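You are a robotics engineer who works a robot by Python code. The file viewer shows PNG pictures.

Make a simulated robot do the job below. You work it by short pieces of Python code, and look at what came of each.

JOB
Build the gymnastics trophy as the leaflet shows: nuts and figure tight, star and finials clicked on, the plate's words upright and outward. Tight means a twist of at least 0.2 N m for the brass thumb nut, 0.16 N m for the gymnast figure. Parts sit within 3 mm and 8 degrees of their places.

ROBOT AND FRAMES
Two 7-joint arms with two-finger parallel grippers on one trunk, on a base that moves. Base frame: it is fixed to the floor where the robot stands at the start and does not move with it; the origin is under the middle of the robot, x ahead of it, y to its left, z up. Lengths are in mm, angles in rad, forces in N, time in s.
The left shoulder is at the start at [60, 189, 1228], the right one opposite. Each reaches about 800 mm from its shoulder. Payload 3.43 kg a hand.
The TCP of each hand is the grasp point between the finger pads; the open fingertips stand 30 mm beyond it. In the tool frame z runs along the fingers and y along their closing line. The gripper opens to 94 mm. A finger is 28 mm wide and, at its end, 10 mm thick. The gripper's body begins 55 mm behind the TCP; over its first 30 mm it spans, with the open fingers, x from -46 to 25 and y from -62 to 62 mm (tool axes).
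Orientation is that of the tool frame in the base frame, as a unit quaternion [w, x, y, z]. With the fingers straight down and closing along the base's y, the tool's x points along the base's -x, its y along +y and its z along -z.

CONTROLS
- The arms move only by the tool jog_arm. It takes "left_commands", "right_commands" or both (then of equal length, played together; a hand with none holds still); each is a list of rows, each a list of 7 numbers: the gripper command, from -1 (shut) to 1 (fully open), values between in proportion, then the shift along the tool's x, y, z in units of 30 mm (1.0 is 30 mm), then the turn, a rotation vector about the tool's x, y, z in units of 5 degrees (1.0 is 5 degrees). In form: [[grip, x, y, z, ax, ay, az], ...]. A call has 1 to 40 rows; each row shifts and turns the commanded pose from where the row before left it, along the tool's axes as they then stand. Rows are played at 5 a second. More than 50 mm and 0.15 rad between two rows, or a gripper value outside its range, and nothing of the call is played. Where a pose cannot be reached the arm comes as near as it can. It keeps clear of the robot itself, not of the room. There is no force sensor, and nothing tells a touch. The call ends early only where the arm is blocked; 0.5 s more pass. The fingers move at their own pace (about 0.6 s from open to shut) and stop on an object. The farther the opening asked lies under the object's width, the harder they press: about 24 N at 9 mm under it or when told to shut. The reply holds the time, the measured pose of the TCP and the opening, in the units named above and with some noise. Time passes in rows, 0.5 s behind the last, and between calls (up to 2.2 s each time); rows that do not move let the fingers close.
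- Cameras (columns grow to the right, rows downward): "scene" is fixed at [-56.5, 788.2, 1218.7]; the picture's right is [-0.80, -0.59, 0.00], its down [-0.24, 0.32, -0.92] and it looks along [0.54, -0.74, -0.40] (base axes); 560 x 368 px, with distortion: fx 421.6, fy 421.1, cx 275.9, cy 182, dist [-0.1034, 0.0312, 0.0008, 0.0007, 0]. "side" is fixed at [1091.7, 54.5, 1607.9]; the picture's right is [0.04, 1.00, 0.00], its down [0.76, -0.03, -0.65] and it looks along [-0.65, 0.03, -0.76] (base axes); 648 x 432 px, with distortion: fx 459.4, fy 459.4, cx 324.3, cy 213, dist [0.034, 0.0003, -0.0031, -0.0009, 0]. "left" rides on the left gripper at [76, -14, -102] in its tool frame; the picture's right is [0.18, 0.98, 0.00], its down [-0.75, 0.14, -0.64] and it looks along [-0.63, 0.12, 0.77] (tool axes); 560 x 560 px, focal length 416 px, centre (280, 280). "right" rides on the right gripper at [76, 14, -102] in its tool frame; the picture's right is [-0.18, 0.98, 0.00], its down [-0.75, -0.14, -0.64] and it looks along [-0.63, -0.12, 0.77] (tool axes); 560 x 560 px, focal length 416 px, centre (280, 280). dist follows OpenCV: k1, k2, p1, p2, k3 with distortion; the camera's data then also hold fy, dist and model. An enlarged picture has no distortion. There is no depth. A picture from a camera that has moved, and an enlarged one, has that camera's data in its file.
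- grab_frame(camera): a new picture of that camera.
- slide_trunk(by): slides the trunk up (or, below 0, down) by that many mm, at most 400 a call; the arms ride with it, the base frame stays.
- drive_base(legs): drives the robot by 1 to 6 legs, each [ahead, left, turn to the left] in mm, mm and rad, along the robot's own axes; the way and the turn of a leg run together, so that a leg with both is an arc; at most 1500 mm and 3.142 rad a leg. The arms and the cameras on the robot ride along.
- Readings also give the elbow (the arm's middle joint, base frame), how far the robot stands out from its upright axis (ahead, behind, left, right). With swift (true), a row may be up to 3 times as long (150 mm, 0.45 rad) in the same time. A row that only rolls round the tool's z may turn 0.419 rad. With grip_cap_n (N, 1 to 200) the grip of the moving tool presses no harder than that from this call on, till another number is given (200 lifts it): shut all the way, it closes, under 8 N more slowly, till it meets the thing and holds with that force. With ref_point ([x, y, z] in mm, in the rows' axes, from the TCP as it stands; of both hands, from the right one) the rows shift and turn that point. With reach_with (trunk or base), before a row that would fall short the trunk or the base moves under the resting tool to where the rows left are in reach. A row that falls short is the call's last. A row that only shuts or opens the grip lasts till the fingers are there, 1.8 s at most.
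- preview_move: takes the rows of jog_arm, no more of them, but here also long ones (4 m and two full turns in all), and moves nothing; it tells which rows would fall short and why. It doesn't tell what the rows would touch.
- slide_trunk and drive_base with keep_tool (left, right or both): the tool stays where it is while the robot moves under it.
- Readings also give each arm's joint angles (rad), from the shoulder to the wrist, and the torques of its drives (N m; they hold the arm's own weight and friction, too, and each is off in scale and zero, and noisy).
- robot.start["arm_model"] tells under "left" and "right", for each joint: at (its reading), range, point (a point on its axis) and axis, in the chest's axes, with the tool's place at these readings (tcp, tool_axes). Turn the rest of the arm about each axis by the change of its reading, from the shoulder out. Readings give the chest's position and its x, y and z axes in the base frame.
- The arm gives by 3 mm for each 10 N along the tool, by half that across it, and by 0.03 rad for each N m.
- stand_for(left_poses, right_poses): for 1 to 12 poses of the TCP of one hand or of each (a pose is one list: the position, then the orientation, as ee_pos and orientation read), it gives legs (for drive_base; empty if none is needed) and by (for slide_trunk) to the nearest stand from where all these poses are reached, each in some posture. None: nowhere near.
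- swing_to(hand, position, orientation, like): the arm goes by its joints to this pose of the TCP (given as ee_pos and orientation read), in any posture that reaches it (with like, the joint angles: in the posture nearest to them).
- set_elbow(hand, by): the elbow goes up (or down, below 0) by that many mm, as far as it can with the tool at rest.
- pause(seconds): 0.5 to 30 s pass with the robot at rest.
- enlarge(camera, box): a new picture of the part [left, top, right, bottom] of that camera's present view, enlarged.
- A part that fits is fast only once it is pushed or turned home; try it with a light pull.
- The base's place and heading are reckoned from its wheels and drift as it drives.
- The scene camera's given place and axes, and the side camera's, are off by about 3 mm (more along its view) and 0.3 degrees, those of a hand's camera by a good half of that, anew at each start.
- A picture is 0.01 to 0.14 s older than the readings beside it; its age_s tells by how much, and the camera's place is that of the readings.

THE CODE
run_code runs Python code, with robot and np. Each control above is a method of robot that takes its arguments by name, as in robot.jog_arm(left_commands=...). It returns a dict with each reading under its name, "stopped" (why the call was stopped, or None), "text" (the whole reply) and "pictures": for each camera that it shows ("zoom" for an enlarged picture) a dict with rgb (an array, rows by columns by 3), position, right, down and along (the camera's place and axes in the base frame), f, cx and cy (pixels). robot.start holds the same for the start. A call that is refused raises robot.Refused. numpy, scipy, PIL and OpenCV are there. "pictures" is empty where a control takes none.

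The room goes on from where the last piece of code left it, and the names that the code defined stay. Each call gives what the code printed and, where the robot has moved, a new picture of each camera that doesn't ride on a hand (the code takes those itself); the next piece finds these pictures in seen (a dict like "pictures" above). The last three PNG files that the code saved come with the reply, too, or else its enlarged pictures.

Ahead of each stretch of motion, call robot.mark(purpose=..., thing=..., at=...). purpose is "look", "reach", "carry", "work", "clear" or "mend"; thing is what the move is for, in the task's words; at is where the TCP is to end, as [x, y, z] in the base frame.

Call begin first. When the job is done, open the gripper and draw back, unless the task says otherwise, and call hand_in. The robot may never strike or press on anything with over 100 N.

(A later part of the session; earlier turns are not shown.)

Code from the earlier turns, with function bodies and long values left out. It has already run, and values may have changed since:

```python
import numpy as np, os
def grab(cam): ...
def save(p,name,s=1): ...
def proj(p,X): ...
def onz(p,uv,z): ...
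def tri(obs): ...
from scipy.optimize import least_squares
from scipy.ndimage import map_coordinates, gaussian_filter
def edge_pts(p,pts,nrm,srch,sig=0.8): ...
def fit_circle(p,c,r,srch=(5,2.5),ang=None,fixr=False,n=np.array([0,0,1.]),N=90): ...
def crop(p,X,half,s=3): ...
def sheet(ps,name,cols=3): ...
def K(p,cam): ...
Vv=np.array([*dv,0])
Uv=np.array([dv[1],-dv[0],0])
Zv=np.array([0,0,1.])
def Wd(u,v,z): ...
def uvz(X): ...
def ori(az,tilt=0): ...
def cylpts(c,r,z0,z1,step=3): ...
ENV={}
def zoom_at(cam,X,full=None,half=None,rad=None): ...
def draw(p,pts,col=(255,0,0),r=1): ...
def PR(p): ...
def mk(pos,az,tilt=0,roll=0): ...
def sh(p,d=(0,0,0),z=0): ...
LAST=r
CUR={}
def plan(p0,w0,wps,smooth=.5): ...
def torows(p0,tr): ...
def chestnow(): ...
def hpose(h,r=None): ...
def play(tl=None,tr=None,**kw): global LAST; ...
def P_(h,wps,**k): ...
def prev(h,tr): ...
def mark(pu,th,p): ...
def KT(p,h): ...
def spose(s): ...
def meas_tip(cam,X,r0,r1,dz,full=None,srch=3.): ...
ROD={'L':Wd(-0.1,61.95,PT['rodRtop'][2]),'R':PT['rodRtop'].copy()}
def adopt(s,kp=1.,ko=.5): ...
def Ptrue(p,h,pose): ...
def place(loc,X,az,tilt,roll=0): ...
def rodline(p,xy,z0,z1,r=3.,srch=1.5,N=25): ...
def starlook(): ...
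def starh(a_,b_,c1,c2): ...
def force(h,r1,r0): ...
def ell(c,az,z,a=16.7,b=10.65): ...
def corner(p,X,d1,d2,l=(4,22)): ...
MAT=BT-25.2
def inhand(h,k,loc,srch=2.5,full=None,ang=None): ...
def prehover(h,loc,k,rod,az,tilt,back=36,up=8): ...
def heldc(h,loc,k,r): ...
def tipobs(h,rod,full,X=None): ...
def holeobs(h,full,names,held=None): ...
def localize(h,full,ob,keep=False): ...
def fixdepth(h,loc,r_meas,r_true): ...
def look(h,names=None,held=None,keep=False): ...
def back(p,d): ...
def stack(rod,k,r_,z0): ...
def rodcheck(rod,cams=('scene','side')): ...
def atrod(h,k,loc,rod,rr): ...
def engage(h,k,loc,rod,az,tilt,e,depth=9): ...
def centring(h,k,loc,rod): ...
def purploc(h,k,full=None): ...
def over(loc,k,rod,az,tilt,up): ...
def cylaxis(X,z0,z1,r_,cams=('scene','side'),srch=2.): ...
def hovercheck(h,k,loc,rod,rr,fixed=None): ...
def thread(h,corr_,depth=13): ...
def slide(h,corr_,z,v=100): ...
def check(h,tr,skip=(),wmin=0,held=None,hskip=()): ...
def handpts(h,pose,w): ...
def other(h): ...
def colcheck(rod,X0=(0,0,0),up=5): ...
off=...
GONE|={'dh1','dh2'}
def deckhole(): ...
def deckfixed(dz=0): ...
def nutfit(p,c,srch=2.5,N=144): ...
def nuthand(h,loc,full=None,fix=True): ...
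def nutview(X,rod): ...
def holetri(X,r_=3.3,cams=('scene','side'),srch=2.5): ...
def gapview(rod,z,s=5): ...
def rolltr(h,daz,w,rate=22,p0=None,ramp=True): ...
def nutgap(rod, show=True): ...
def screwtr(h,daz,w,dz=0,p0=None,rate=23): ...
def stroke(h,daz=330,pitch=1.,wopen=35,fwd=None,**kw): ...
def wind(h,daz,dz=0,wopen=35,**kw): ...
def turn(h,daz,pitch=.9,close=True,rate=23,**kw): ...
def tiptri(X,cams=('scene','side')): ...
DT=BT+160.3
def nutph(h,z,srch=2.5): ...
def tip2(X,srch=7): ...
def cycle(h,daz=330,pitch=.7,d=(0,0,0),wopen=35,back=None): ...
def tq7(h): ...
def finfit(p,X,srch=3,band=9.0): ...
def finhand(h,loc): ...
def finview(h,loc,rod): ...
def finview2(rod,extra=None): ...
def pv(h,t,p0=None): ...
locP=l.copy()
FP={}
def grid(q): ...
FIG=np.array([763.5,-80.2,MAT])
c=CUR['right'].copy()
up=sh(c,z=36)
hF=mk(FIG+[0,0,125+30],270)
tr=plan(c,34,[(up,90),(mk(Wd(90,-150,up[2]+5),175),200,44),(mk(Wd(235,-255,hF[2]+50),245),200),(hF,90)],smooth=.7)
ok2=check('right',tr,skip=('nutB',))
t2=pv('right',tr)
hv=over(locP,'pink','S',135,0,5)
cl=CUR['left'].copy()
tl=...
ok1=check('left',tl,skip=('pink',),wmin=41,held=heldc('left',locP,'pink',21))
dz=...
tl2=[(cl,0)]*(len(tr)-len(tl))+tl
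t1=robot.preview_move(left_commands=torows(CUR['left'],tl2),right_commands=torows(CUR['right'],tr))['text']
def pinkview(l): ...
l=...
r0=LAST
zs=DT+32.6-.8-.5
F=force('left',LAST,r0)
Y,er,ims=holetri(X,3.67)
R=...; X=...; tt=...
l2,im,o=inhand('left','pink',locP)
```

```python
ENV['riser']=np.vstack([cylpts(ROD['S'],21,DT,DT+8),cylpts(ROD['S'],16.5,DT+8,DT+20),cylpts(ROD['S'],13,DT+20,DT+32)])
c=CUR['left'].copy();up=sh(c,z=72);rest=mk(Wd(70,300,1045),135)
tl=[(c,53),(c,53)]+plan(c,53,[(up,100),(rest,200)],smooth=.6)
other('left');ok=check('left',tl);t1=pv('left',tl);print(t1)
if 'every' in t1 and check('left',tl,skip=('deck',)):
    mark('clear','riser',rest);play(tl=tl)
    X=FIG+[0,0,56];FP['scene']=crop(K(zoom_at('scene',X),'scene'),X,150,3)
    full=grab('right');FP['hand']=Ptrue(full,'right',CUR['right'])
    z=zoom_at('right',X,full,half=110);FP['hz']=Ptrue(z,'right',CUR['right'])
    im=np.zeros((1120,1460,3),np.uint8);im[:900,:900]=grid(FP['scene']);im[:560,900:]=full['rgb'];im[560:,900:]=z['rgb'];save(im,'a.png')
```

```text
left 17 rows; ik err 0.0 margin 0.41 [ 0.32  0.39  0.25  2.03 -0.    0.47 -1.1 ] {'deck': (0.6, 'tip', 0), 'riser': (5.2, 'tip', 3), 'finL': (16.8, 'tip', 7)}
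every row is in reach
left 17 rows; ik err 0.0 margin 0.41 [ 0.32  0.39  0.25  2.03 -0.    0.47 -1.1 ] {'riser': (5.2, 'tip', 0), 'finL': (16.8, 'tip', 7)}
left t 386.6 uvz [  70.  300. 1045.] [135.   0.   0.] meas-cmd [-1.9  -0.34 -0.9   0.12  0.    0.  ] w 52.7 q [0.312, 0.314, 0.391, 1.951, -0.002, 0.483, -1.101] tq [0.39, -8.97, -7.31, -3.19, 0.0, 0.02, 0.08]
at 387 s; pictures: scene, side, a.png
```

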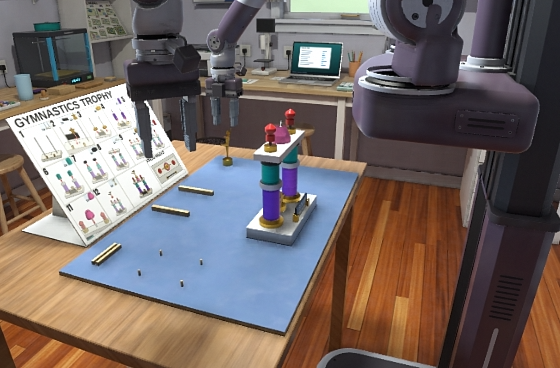

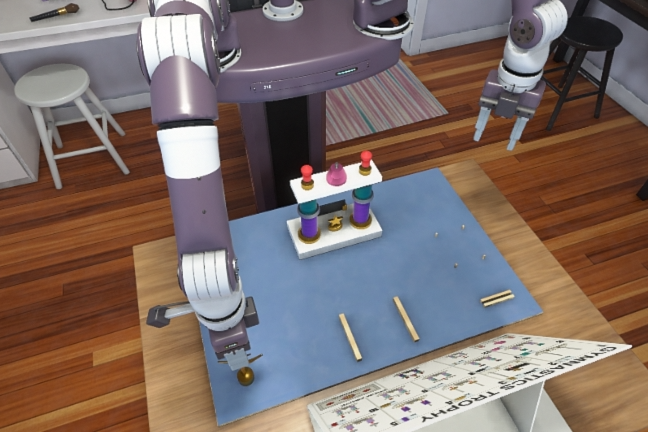

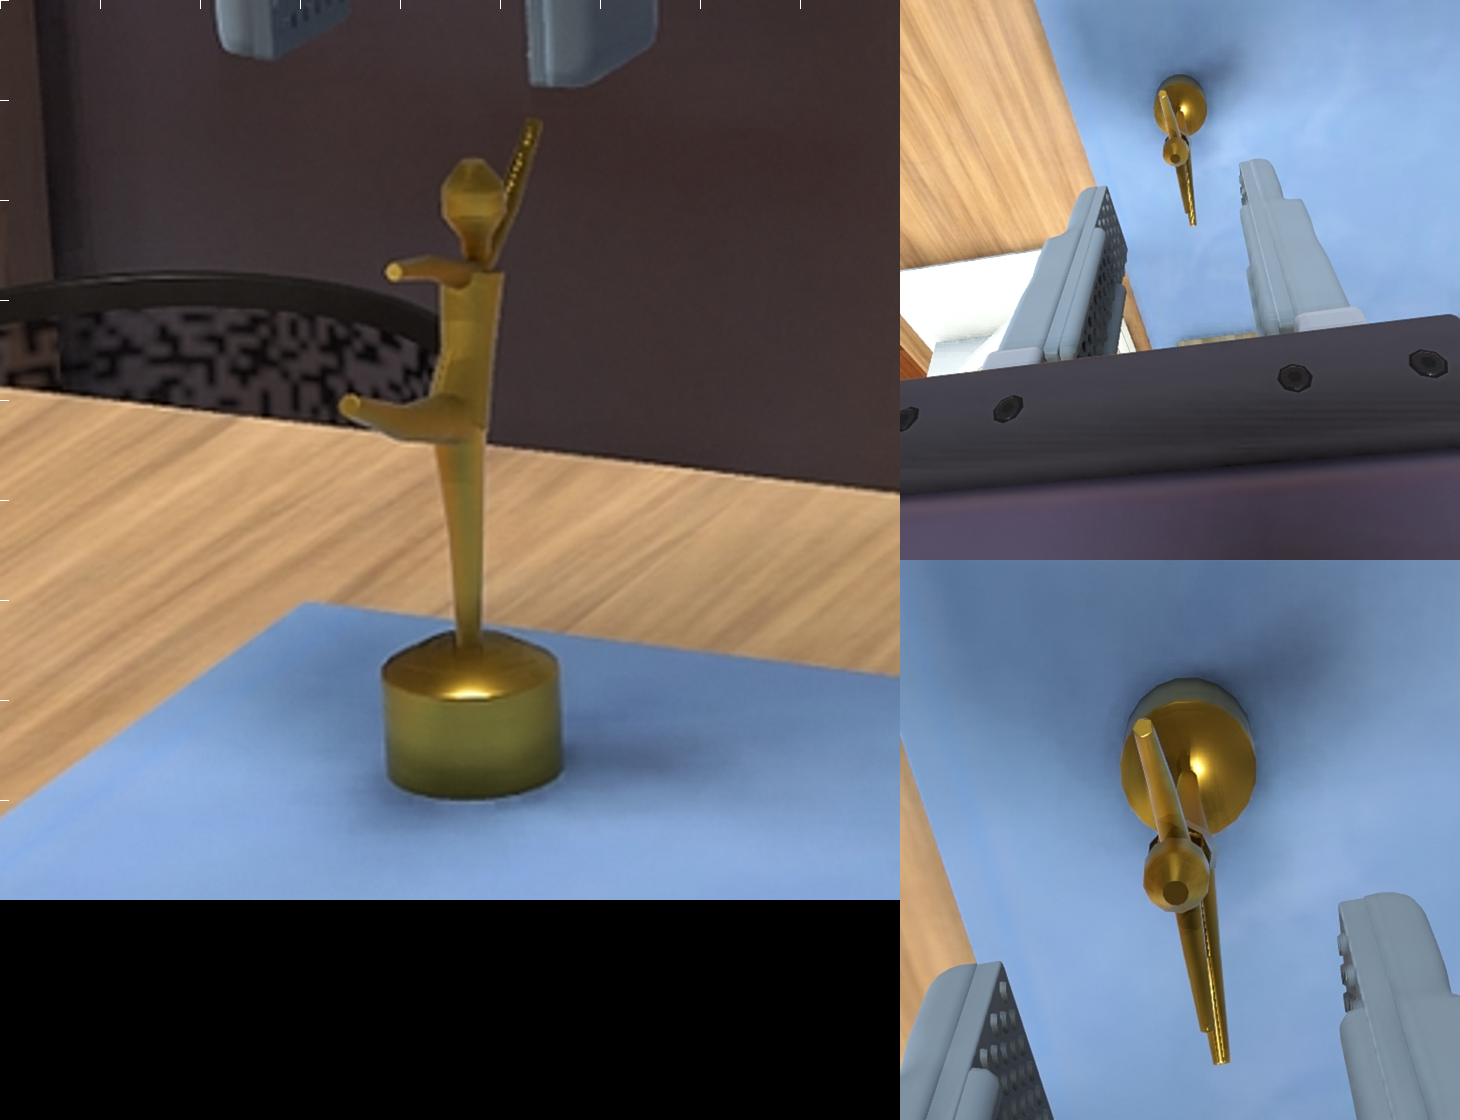

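```python
pts={'head':((470,160),(335,337),(275,333)),'armF':((534,121),(82,417),(243,168)),'armB':((393,272),(659,279),None),'leg':((349,405),(862,293),None),'ankle':((469,646),(553,632),None),'rim':((470,674),(562,651),(289,208)),'headc':((472,200),(345,365),None),'sho':((470,275),(390,410),None),'hip':((462,420),(510,490),None)}
FK={}
for k,(a,b,c_) in pts.items():
    Y,er=tri([(FP['scene'],np.array(a,float)),(FP['side'],np.array(b,float))]);FK[k]=Y
    d=uvz(Y)-uvz(FIG);print(k,d.round(1),er,'' if c_ is None else (uvz(onz(FP['hz'],np.array(c_,float),Y[2]))-uvz(Y)).round(2))
# base rim fits
for cam,p in(('side',FP['side']),('hz',FP['hz'])):
    o=fit_circle(p,FK['rim'],15,srch=(8,4));print(cam,(uvz(o['c'])-uvz(FIG)).round(2),round(o['r'],2),round(o['res'],2))
print(hpose('right')-CUR['right'])
```

```text
head [ -1.1  -9.9 103.3] [0.01, 0.01] [1.1  0.58 0.  ]
armF [ -1.3 -33.7 103.3] [0.08, 0.08] [1.17 0.48 0.  ]
armB [-1.3 19.8 93.1] [0.12, 0.12] 
leg [-1.3 37.8 76.3] [0.04, 0.04] 
ankle [-1.4 -0.1 22.1] [0.08, 0.08] 
rim [-1.3  0.1 17.1] [0.01, 0.01] [ 1.21 -0.02  0.  ]
headc [-1.2 -9.9 96.6] [0.1, 0.1] 
sho [-1.2 -7.6 84.4] [0.02, 0.02] 
hip [-1.  -0.  61.2] [1.11, 1.11] 
side [-1.58  0.01 17.11] 14.79 0.04
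hz [ 0.26  0.83 17.11] 14.83 0.04
[-1.31457479  0.13538826 -0.54519733  0.13735142  0.          0.        ]
at 387 s; pictures: none, as the robot has not moved
```

```python
FAX=FIG+Uv*-1.4
CUR['right'][:3]+=Uv*-1.25+Vv*-.4+[0,0,-.4]
def figpts(ax,yaw=0):
    """ax: bottom centre; yaw: turn (deg) from its mat orientation"""
    segs=[((0,22),(0,61),4),((0,61),(-7.6,84),5.5),((-9.9,92),(-9.9,98),5.3),((-7.6,85),(-33.7,103.3),2.5),((-7.6,85),(19.8,93.1),2.5),((0,63),(37.8,76.3),3.5)]
    a=np.radians(yaw);V=Vv*np.cos(a)-Uv*np.sin(a);U=np.cross(V,Zv);o=[cylpts(ax,14.8,ax[2],ax[2]+18)]
    for p,q,r in segs:
        for s in np.linspace(0,1,12):
            c=ax+V*(p[0]+(q[0]-p[0])*s)+Zv*(p[1]+(q[1]-p[1])*s);o.append(c+r*np.array([U,-U,V,-V,Zv,-Zv]))
    return np.vstack(o)
ENV['fig']=figpts(FAX)
gG=mk(FAX+[0,0,77],270)
t=P_('right',[(sh(gG,z=55),50,30),(sh(gG,z=12),80),(gG,30)],smooth=.45)
other('right');ok=check('right',t);t1=pv('right',t);print(t1)
def figview(ax,yaw=0,cams=('scene','side'),half=None,s=2,zc=52):
    a=np.radians(yaw);V=Vv*np.cos(a)-Uv*np.sin(a);ims=[]
    P=np.array([ax+V*v+Zv*z for v,z in((-9.9,103.3),(-33.7,103.3),(19.8,93.1),(37.8,76.3),(0,22.1))])
    for cam in cams:
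        X=ax+[0,0,zc];p=crop(K(zoom_at(cam,X),cam),X,half or 160,s)
        for dz in(0,17.1): p=draw(p,proj(p,ell(ax,0,ax[2]+dz,14.8,14.8))[::2],(0,255,255))
        ims.append(draw(p,proj(p,P),(255,0,0),2))
    return ims
if ok and 'every' in t1:
    mark('reach','gymnast figure',gG);play(tr=t+[(gG,0)])
    sheet(figview(FAX)+[grab('right')],'a.png')
```

```text
right 10 rows; ik err 0.0 margin 0.23 [ 0.18  1.45 -0.01  1.02 -0.    0.68 -1.74] {'fig': (9.0, 'fing', 7)}
every row is in reach
right t 389.3 uvz [ 261.6 -270.3  835.4] [270.   0.   0.] meas-cmd [-0.18 -0.06 -0.45  0.14 -0.02 -0.16] w 13.0 q [0.178, 1.424, 0.04, 0.988, 0.0, 0.689, -1.747] tq [0.46, -17.87, -10.49, -4.24, 0.06, 0.07, -0.05]
at 389 s; pictures: scene, side, a.png
```

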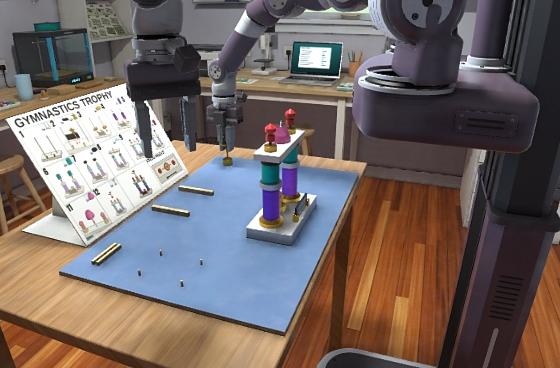

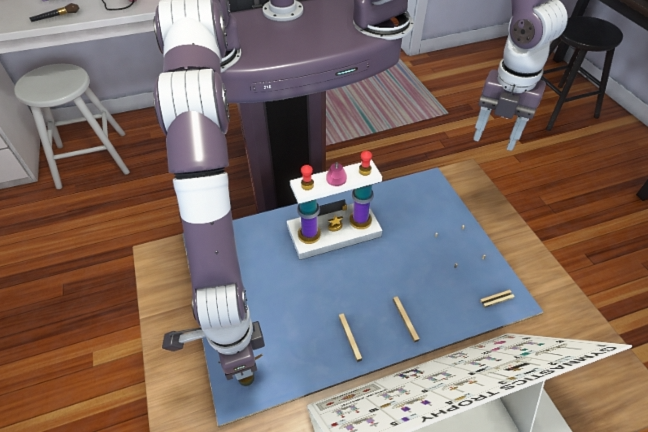

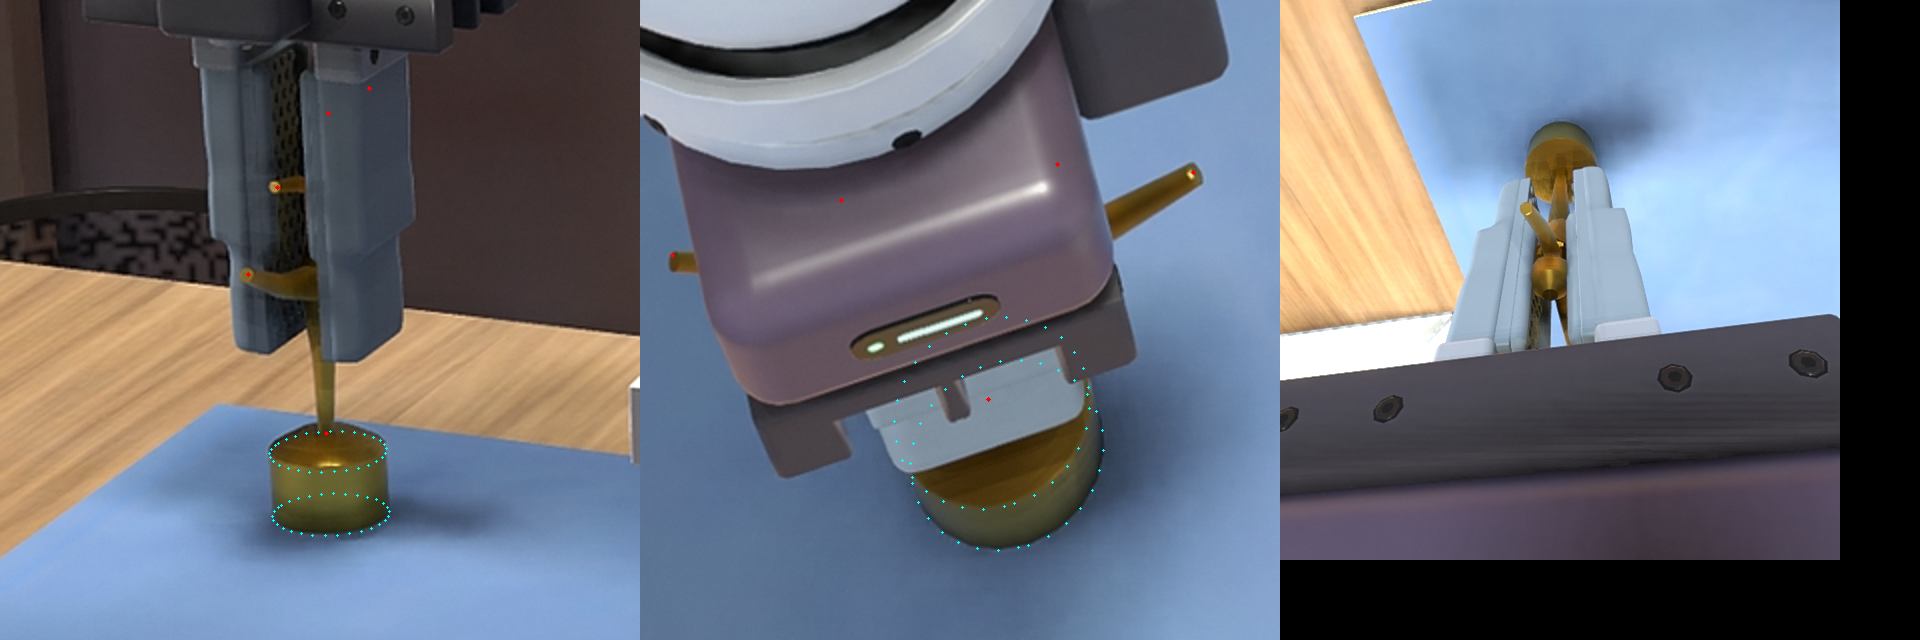

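```python
def zavg(cam,X,n=6):
    full=grab(cam);zs=[zoom_at(cam,X,full) for _ in range(n)];p=K(zs[0],cam);p['rgb']=np.mean([z['rgb'] for z in zs],0).round().astype(np.uint8);return p
XR=np.array([*ROD['S'][:2],DT+32]);REF={};obs=[];ims=[]
for cam in('scene','side'):
    p=zavg(cam,XR);REF[cam]=p;q=crop(p,XR+[0,0,3],60,5)
    o=fit_circle(q,XR,11.95,srch=(9,5),fixr=(cam=='scene'));obs.append((q,o['uv']));print(cam,(o['c']-XR).round(2),round(o['r'],2),round(o['res'],3))
    X=ROD['S'];q=draw(q,o['E']);q=draw(q,proj(q,ell(X,0,X[2],1.9,1.9))[::3],(0,255,255));q=draw(q,proj(q,ell(X,0,X[2]-1.6,3,3))[::3],(0,255,0));ims.append(q)
Y,er=tri(obs);print((Y-XR).round(2),er,Y[2]-DT)
sheet(ims,'a.png')
locG=np.array([0,0,77.])
for az in(270,300,345):
    hv=place(locG,ROD['S']+[0,0,5],az,0);c=CUR['right'].copy()
    t=P_('right',[(sh(c,z=40),110),(mk(Wd(150,-150,hv[2]+5),270+(az-270)*.4),220),(mk(Wd(45,-25,hv[2]+28),270+(az-270)*.8),200),(sh(hv,z=22),140),(sh(hv,z=10),60),(hv,24)],smooth=.7)
    print(az,check('right',t,skip=('fig',),wmin=13,held=(np.array([0,0,55.]),ori(270).T,(15,22))),pv('right',t))
```

```text
scene [0.98 0.07 0.  ] 11.95 0.117
side [0.27 0.23 0.  ] 11.96 0.03
[0.66 0.3  0.2 ] [0.16, 0.16] 32.201401330058275
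right 21 rows; ik err 0.0 margin 0.27 [-0.63  0.26  0.26  2.13  0.    0.49 -0.94] {'held-deck': (4.4, 20), 'held-stud': (4.6, 20)}
270 True every row is in reach
right 21 rows; ik err 0.0 margin 0.27 [-0.63  0.26  0.26  2.13  0.    0.49 -1.46] {'held-deck': (4.4, 20), 'held-stud': (4.6, 20)}
300 True every row is in reach
right 21 rows; ik err 0.0 margin 0.27 [-0.63  0.26  0.26  2.13  0.    0.49 -2.25] {'held-deck': (4.4, 20), 'held-stud': (4.6, 20)}
345 True every row is in reach
at 389 s; pictures: scene, side, a.png
```

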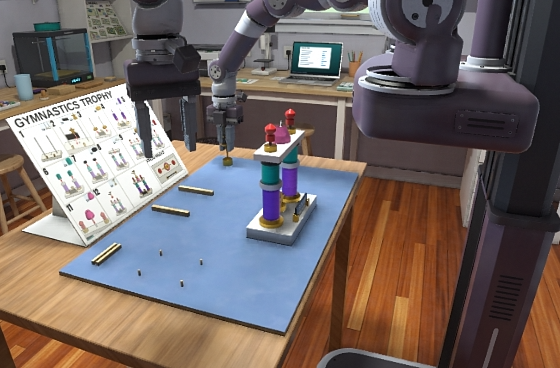

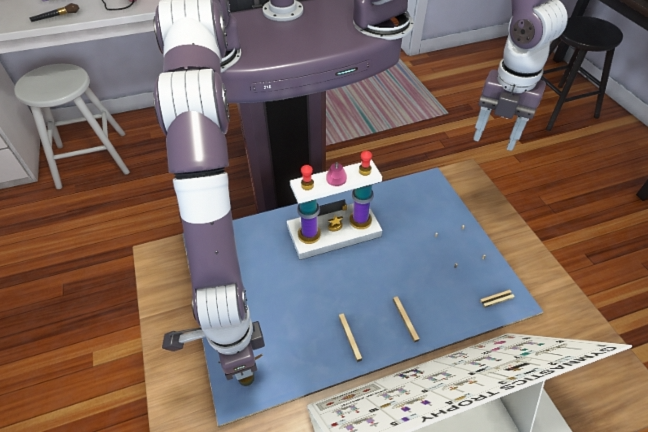

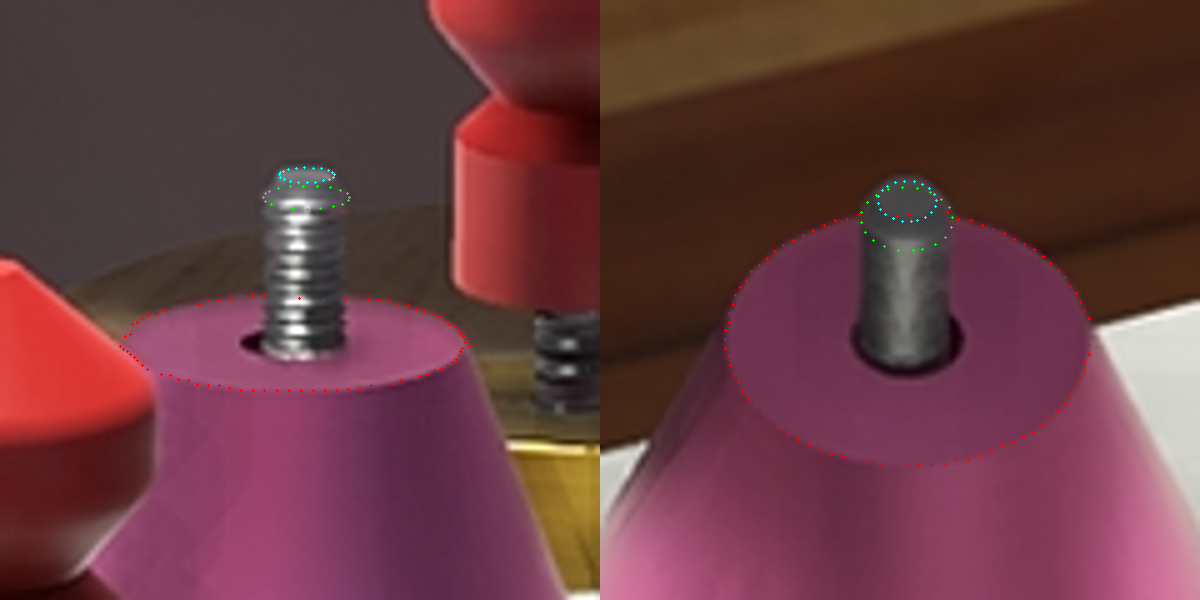

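```python
RT=Y.copy()
az=70
hv=place(locG,ROD['S']+[0,0,5],az,0);c=CUR['right'].copy()
t=P_('right',[(sh(c,z=40)+[0,0,0,-12,0,0],110),(mk(Wd(160,-160,hv[2]-5),185),220,None,42),(mk(Wd(50,-30,hv[2]+28),110),200,None,42),(sh(hv,z=22)+[0,0,0,8,0,0],140,None,42),(sh(hv,z=10),60),(hv,24)],smooth=.7)
t=[(p,0) for p,w in t]
ok=check('right',t,skip=('fig',),wmin=13,held=(np.array([0,0,55.]),ori(270).T,(15,22)));t1=pv('right',t);print(t1)
def baseview(ax,s=4,half=70,n=1):
    ims=[]
    for cam in('scene','side'):
        X=ax+[0,0,3];p=crop(zavg(cam,X,n),X,half,s);q=p
        for dz in(0,17.1): q=draw(q,proj(q,ell(ax,0,ax[2]+dz,14.8,14.8))[::2],(0,255,255))
        ims.append(draw(q,proj(q,ell(ROD['S'],0,ROD['S'][2]-1.6,3,3))[::3],(0,255,0)))
    return ims
if ok and 'every' in t1:
    mark('carry','gymnast figure',hv);play(tr=t);ENV.pop('fig')
    ax=CUR['right'][:3]-[0,0,77]
    sheet(baseview(ax)+[grab('right')],'a.png');sheet(figview(ax,az-270,half=200,s=2),'b.png')
```

```text
right 31 rows; ik err 0.0 margin 0.27 [-0.63  0.26  0.26  2.13  0.    0.49  2.55] {'held-deck': (4.4, 30), 'held-stud': (4.6, 30)}
every row is in reach
right t 396.1 uvz [  -0.7    0.2 1070. ] [70.  0.  0.] meas-cmd [ 0.16  0.71  0.25  0.05  0.   -0.16] w 13.0 q [-0.632, 0.265, 0.25, 2.145, -0.003, 0.48, 2.559] tq [0.22, -10.09, -7.81, -3.59, 0.14, 0.06, -0.01]
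at 396 s; pictures: scene, side, a.png, b.png
```

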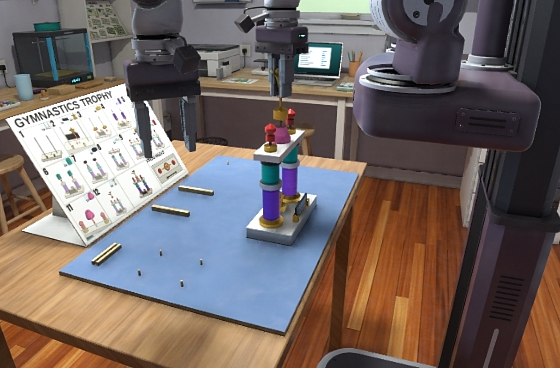

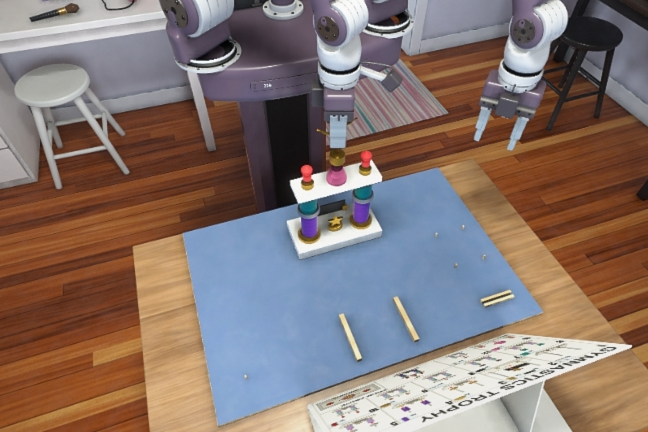

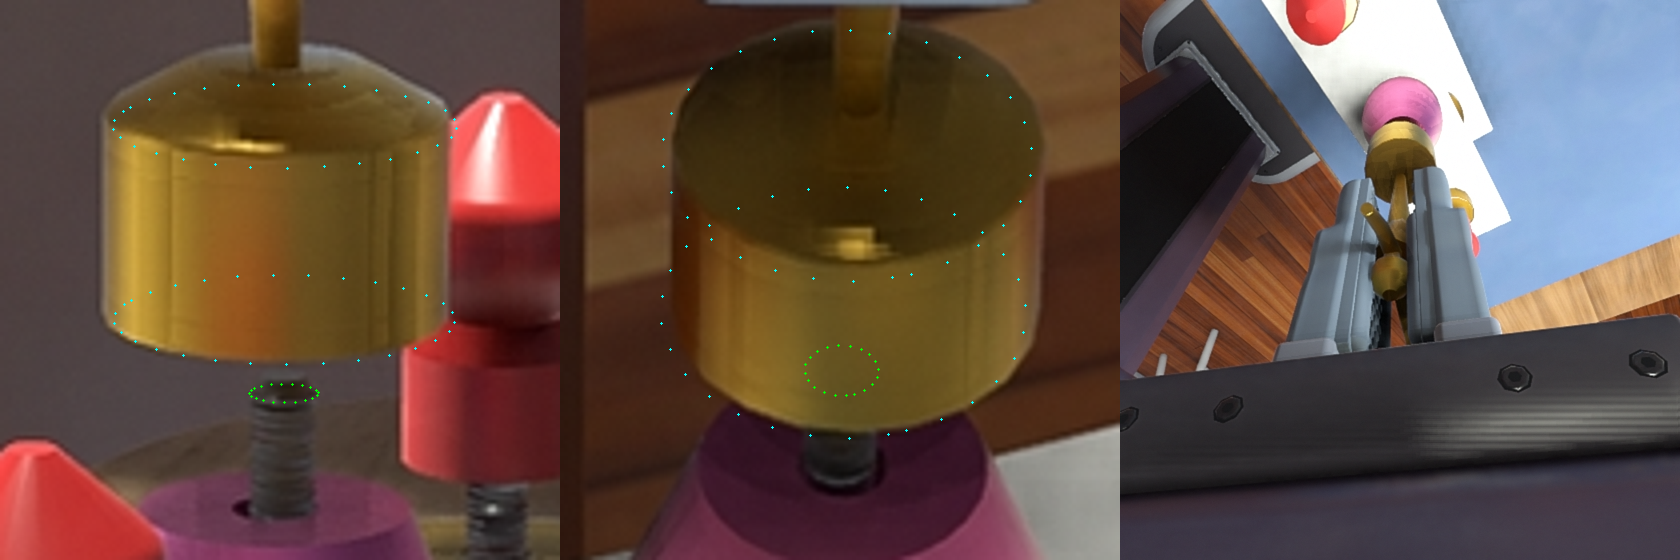

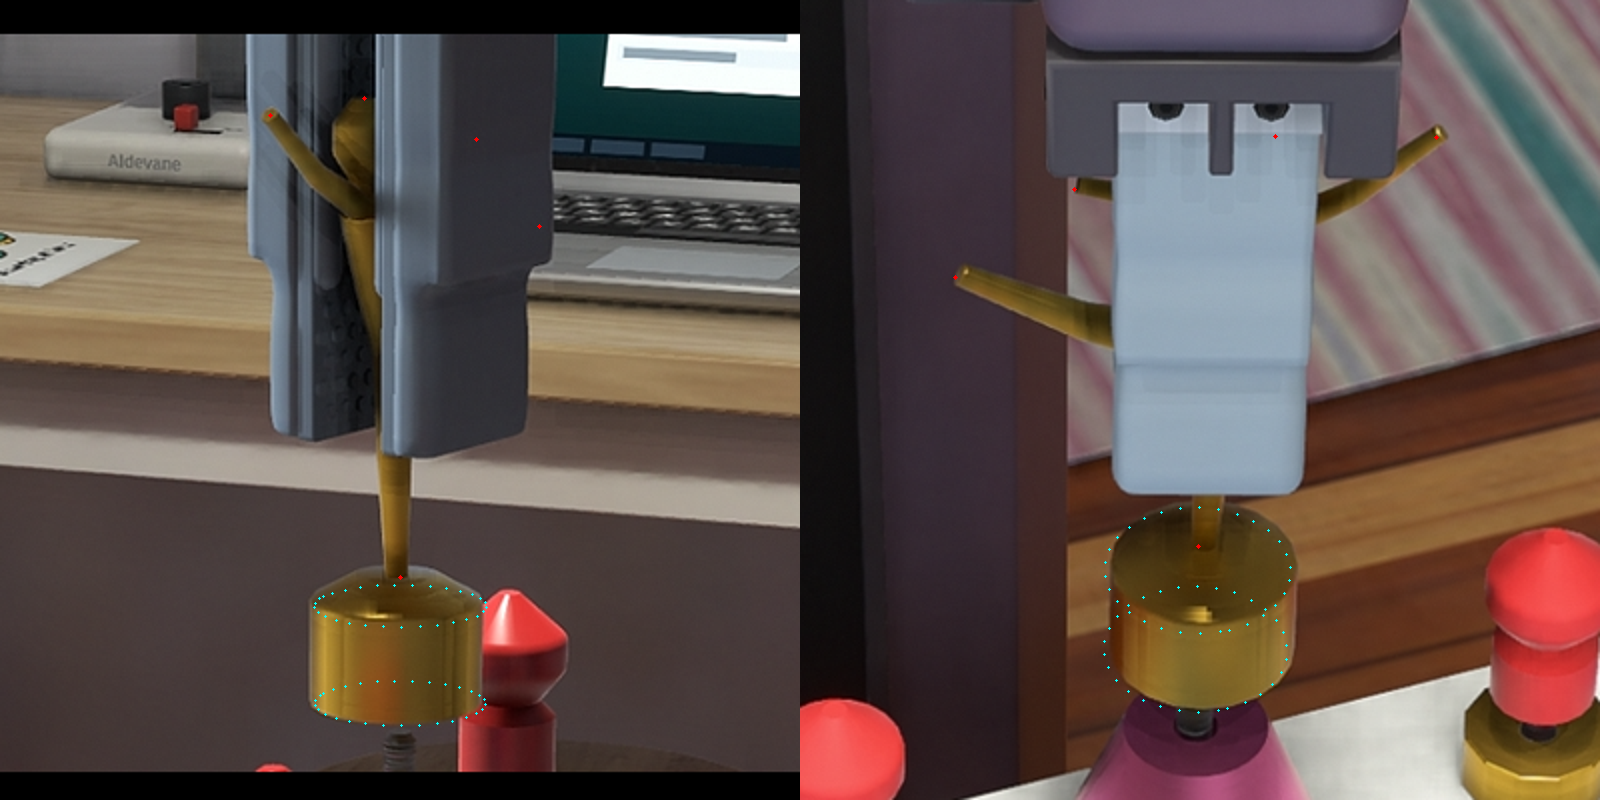

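```python
def basefit(ax,n=4,r_=14.85,show=None,srch=(16,7,4)):
    ax=ax.copy();P={cam:crop(zavg(cam,ax+[0,0,5],n),ax+[0,0,5],70,4) for cam in('scene','side')}
    def model(p,ax,r_):
        d=p['position']-ax;a0=np.arctan2(d[1],d[0]);D=np.linalg.norm(d[:2]);out=[]
        a=a0+np.radians(np.linspace(-62,62,32));C=ax+r_*np.c_[np.cos(a),np.sin(a),0*a];T=np.c_[-np.sin(a),np.cos(a),0*a];out.append((C,T))
        for s in(1,-1):
            b=a0+s*np.arccos(r_/D);z=np.linspace(2.5,15,14);out.append((ax+r_*np.array([np.cos(b),np.sin(b),0])+z[:,None]*Zv,np.tile(Zv,(14,1))))
        C=np.vstack([o[0] for o in out]);T=np.vstack([o[1] for o in out]);u=proj(p,C);t=proj(p,C+.01*T)-u;t/=np.linalg.norm(t,axis=1)[:,None]
        return u,np.c_[t[:,1],-t[:,0]]
    for s in srch:
        E={}
        for cam,p in P.items(): u,N=model(p,ax,r_);E[cam]=edge_pts(p,u,N,s)[0]
        def f(q):
            return np.concatenate([((E[cam]-model(p,q[:3],q[3])[0])*model(p,q[:3],q[3])[1]).sum(1)/12 for cam,p in P.items()])
        so=least_squares(f,[*ax,r_],loss='cauchy',f_scale=.1);ax=so.x[:3];r_=so.x[3]
    R_=so.fun.reshape(2,-1)
    print(' base vs stud',(ax-ROD['S']).round(2),'gap %.2f r %.2f'%(ax[2]-RT[2],r_),'res',[np.median(x).round(2) for row in R_ for x in(row[:32],row[32:46],row[46:])])
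    return ax,[draw(P[cam],E[cam]) for cam in P]
ax,ims=basefit(CUR['right'][:3]-[0,0,77]+[.2,.8,0])
dz=ax[2]-(CUR['right'][2]-77);print(dz)
off=ax-ROD['S'];r0=LAST
if np.linalg.norm(off[:2])<2:
    c=sh(CUR['right'],-.75*np.r_[off[:2],0]);mark('carry','gymnast figure',sh(c,z=-9))
    play(tr=P_('right',[(sh(c,z=-1.5),8),(sh(c,z=-9),16)],smooth=.3));print(force('right',LAST,r0))
    ax,ims2=basefit(np.array([*ROD['S'][:2],CUR['right'][2]-77+dz]));ims+=ims2
sheet(ims,'a.png',2)
```

```text
Traceback (most recent call last):
  File "code152", line 20, in <module>
    ax,ims=basefit(CUR['right'][:3]-[0,0,77]+[.2,.8,0])
           ~~~~~~~^^^^^^^^^^^^^^^^^^^^^^^^^^^^^^^^^^^^^
  File "code152", line 16, in basefit
    so=least_squares(f,[*ax,r_],loss='cauchy',f_scale=.1);ax=so.x[:3];r_=so.x[3]
  File "code152", line 15, in f
    return np.concatenate([((E[cam]-model(p,q[:3],q[3])[0])*model(p,q[:3],q[3])[1]).sum(1)/12 for cam,p in P.items()])
                             ~~~~~~^~~~~~~~~~~~~~~~~~~~~~~
ValueError: operands could not be broadcast together with shapes (59,2) (60,2)
at 396 s; pictures: 1293_zoom.png, 1294_zoom.png, 1295_zoom.png
```

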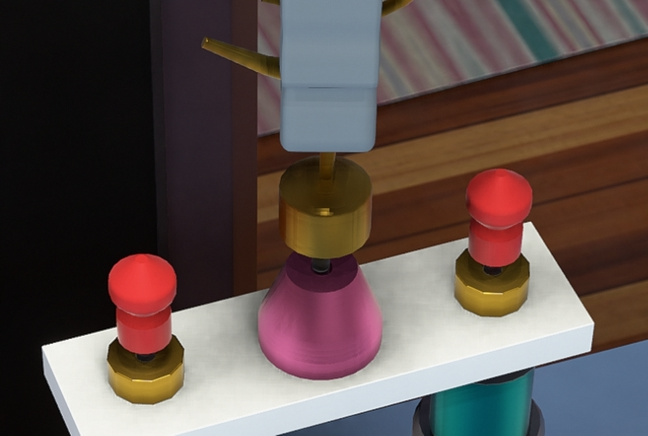

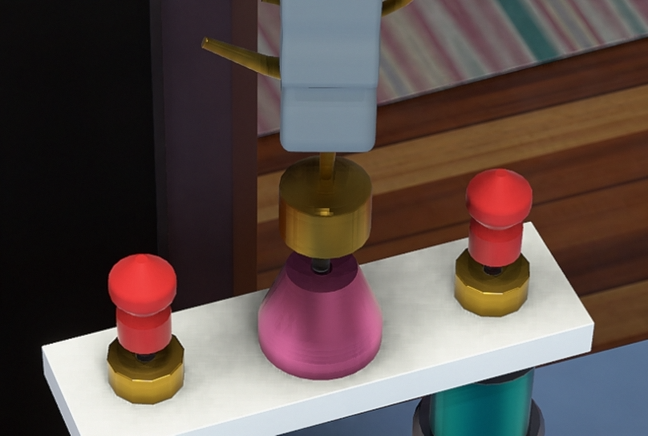

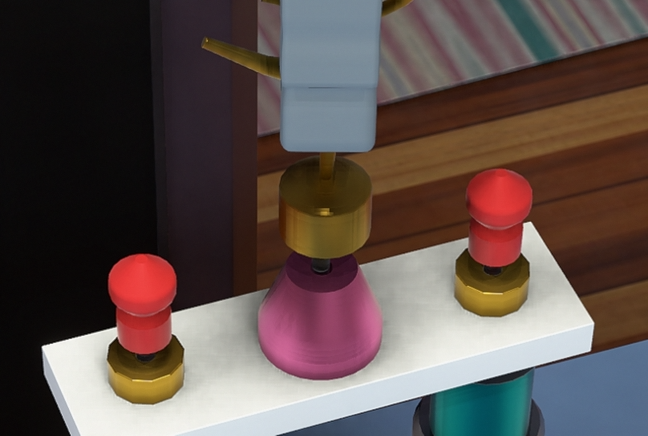

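```python
from scipy.ndimage import map_coordinates
def edges_all(p,u,N,s):
    img=gaussian_filter(p['rgb'].astype(np.float32),(2,2,0));t=np.arange(-s,s+.01,.25)
    Q=u[:,None]+t[None,:,None]*N[:,None]
    V=np.stack([map_coordinates(img[...,k],[Q[...,1],Q[...,0]],order=3,mode='nearest') for k in range(3)],-1)
    g=np.linalg.norm(np.gradient(V,axis=1),axis=-1);i=g.argmax(1)
    return u+t[i][:,None]*N
def basefit(ax,n=4,r_=14.85,show=None,srch=(14,7,4)):
    ax=ax.copy();P={cam:crop(zavg(cam,ax+[0,0,5],n),ax+[0,0,5],70,4) for cam in('scene','side')}
    def model(p,ax,r_):
        d=p['position']-ax;a0=np.arctan2(d[1],d[0]);D=np.linalg.norm(d[:2]);out=[]
        a=a0+np.radians(np.linspace(-62,62,32));C=ax+r_*np.c_[np.cos(a),np.sin(a),0*a];T=np.c_[-np.sin(a),np.cos(a),0*a];out.append((C,T))
        for s in(1,-1):
            b=a0+s*np.arccos(r_/D);z=np.linspace(2.5,15,14);out.append((ax+r_*np.array([np.cos(b),np.sin(b),0])+z[:,None]*Zv,np.tile(Zv,(14,1))))
        C=np.vstack([o[0] for o in out]);T=np.vstack([o[1] for o in out]);u=proj(p,C);t=proj(p,C+.01*T)-u;t/=np.linalg.norm(t,axis=1)[:,None]
        return u,np.c_[t[:,1],-t[:,0]]
    for s in srch:
        E={}
        for cam,p in P.items(): u,N=model(p,ax,r_);E[cam]=edges_all(p,u,N,s)
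        def f(q):
            return np.concatenate([((E[cam]-model(p,q[:3],q[3])[0])*model(p,q[:3],q[3])[1]).sum(1)/12 for cam,p in P.items()])
        so=least_squares(f,[*ax,r_],loss='cauchy',f_scale=.15);ax=so.x[:3];r_=so.x[3]
    R_=so.fun.reshape(2,-1)
    print(' base vs stud',(ax-ROD['S']).round(2),'gap %.2f r %.2f'%(ax[2]-RT[2],r_),'res',[float(np.median(x).round(2)) for row in R_ for x in(row[:32],row[32:46],row[46:])])
    return ax,[draw(P[cam],E[cam]) for cam in P]
ax,ims=basefit(CUR['right'][:3]-[0,0,77]+[.2,.8,.4])
dz=ax[2]-(CUR['right'][2]-77);print(dz)
sheet(ims,'a.png',2)
```

```text
base vs stud [0.03 1.02 5.64] gap 17.54 r 14.92 res [-0.06, 0.05, 0.18, 0.13, 0.03, 0.1]
0.6379967624229721
at 396 s; pictures: a.png
```

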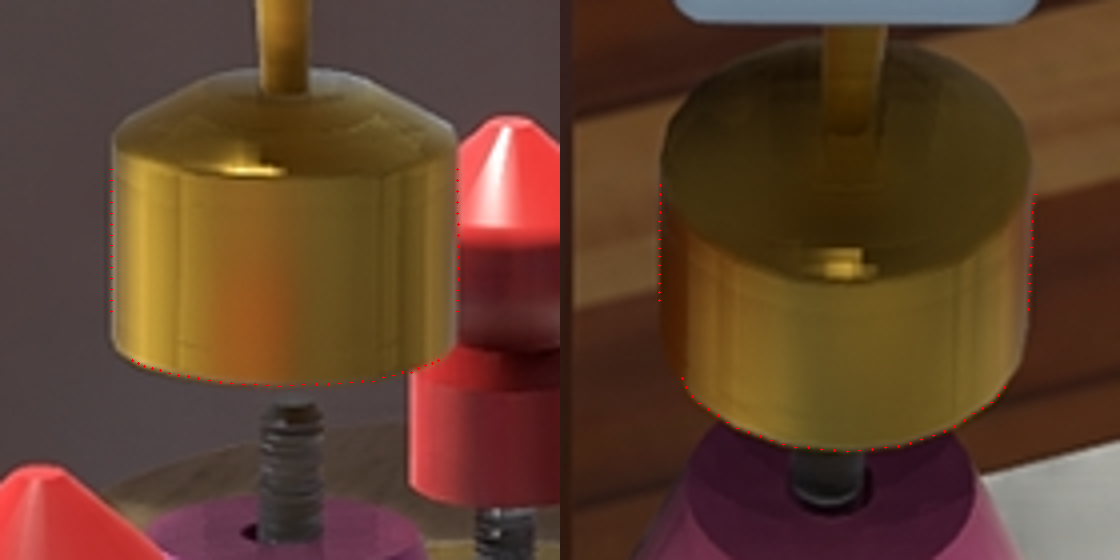

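```python
off=ax-ROD['S'];r0=LAST
c=sh(CUR['right'],-.72*np.r_[off[:2],0]);mark('carry','gymnast figure',sh(c,z=-8.7))
play(tr=P_('right',[(sh(c,z=-1.5),8),(sh(c,z=-8.7),16)],smooth=.3));print(force('right',LAST,r0))
ax,ims=basefit(np.array([*ROD['S'][:2],CUR['right'][2]-77+dz]));print('cmd z',CUR['right'][2]-77+dz-ax[2])
sheet(ims,'a.png',2)
```

```text
right t 397.3 uvz [  -0.9   -0.5 1061.3] [70.  0.  0.] meas-cmd [-0.42  2.45  0.45  0.05  0.   -0.16] w 13.0 q [-0.632, 0.284, 0.262, 2.14, -0.003, 0.452, 2.56] tq [-0.55, -10.22, -7.86, -3.51, 0.03, -0.04, 0.01]
[ 0.1 -0.4  0.3]
 base vs stud [-0.05  0.82 -3.12] gap 8.78 r 14.95 res [-0.02, -0.03, 0.1, 0.03, 0.04, -0.29]
cmd z 0.0551496108481615
at 397 s; pictures: scene, side, a.png
```

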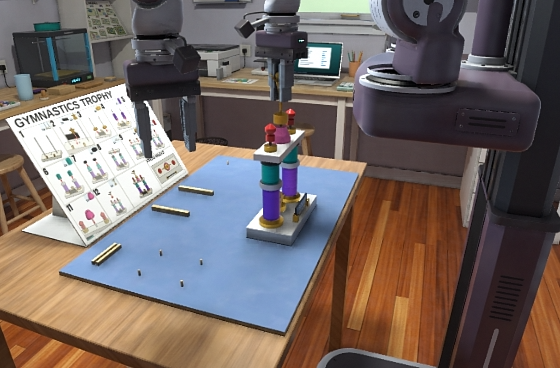

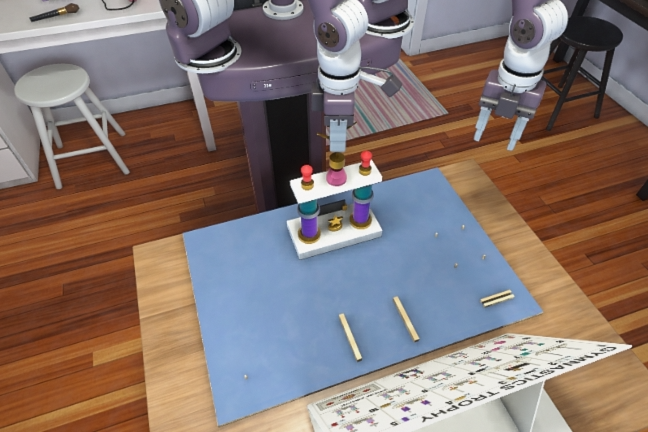

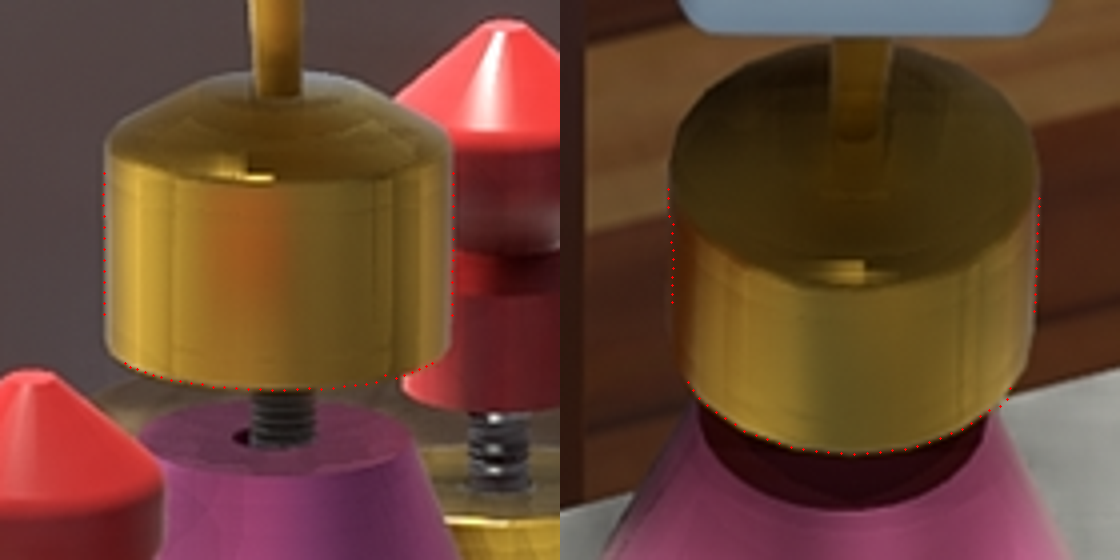

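```python
c=sh(CUR['right'],[0,-.5,0]);mark('carry','gymnast figure',sh(c,z=-5))
play(tr=P_('right',[(sh(c,z=-5),14)],smooth=.3));print(force('right',LAST,r0))
ax,ims=basefit(np.array([*ROD['S'][:2],CUR['right'][2]-77+dz+1]),srch=(20,8,4));print('cmd z - seen',CUR['right'][2]-77+dz-ax[2])
sheet(ims,'a.png',2)
```

```text
right t 398.6 uvz [  -1.1   -1.  1056.3] [70.  0.  0.] meas-cmd [-0.62  2.55  0.55  0.05  0.17 -0.16] w 12.9 q [-0.628, 0.293, 0.271, 2.138, -0.002, 0.436, 2.555] tq [-0.32, -10.34, -7.51, -3.22, -0.1, -0.36, 0.06]
[-1.4 -0.5  2.4]
 base vs stud [-0.14  0.17 -7.65] gap 4.24 r 14.92 res [-0.01, -0.06, 0.12, 0.02, 0.06, -0.26]
cmd z - seen -0.4070394116714624
at 399 s; pictures: scene, side, a.png
```

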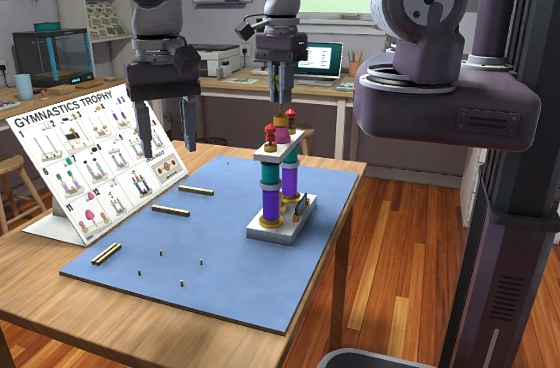

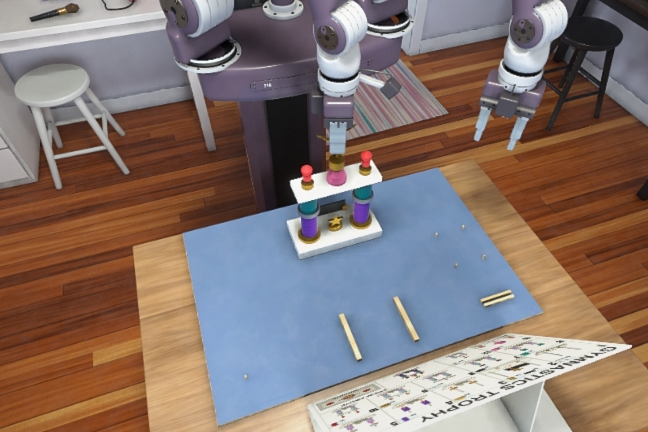

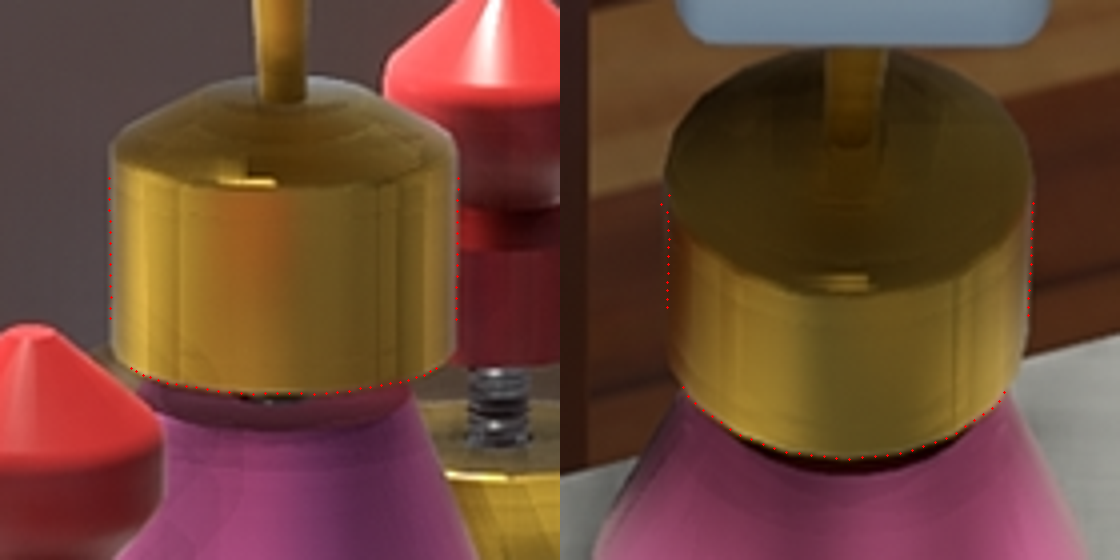

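```python
c=CUR['right'].copy();mark('work','gymnast figure',sh(c,z=-1.2))
play(tr=P_('right',[(sh(c,z=-1.2),10)],smooth=.2));print(force('right',LAST,r0))
for i in range(3): ax,ims=basefit(ax,n=6,srch=(8,4,3))
print('cmd z - seen',CUR['right'][2]-77+dz-ax[2])
# riser top again, same pictures: front edge in the scene camera
p=zavg('scene',RT,8);q=crop(p,RT,60,6)
d=q['position']-RT;a0=np.arctan2(d[1],d[0]);a=a0+np.radians(np.linspace(-40,55,30));C=RT+11.95*np.c_[np.cos(a),np.sin(a),0*a];u=proj(q,C);E=edges_all(q,u,np.tile([0,1.],(30,1)),7)
sc=np.linalg.norm(proj(q,RT+Zv)-proj(q,RT));print('riser front edge dz now',np.round(-(E-u)[:,1]/sc,2))
q0=crop(REF['scene'],RT,60,6);u0=proj(q0,C);E0=edges_all(q0,u0,np.tile([0,1.],(30,1)),7);print('before',np.round(-(E0-u0)[:,1]/sc,2))
sheet([draw(q,E),draw(q0,E0)],'a.png',2)
```

```text
right t 399.3 uvz [  -1.1   -1.  1055.1] [70.  0.  0.] meas-cmd [-0.72  2.45  1.75  0.05  0.09 -0.24] w 12.9 q [-0.628, 0.293, 0.271, 2.14, -0.003, 0.433, 2.555] tq [-0.54, -8.35, -5.68, -1.9, -0.09, 0.09, 0.02]
[0.1 0.7 7.1]
 base vs stud [-0.09  0.2  -7.67] gap 4.22 r 14.87 res [0.0, -0.08, 0.11, -0.0, 0.04, -0.16]
 base vs stud [-0.1   0.21 -7.67] gap 4.22 r 14.87 res [-0.0, -0.07, 0.1, -0.0, 0.04, -0.17]
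 base vs stud [-0.1   0.2  -7.68] gap 4.22 r 14.87 res [0.0, -0.07, 0.11, -0.0, 0.04, -0.15]
cmd z - seen -1.5863677439000412
riser front edge dz now [-0.07 -0.25 -0.15 -0.15 -0.09 -0.25 -0.18 -0.12 -0.06 -0.04 -0.03 -0.   -0.   -0.   -0.   -0.01 -0.06 -0.07 -0.13 -0.15 -0.34 -0.41  0.18  0.06 -0.03 -0.1
  0.01 -0.41 -0.41 -0.38]
before [-0.13 -0.19 -0.21 -0.15 -0.1  -0.16 -0.16 -0.18 -0.13 -0.09 -0.06 -0.06 -0.03 -0.03 -0.06 -0.07 -0.1  -0.15 -0.16 -0.03 -0.04 -0.09 -0.13 -0.09 -0.06 -0.15
 -0.06 -0.09  0.04 -0.06]
at 399 s; pictures: scene, side, a.png
```

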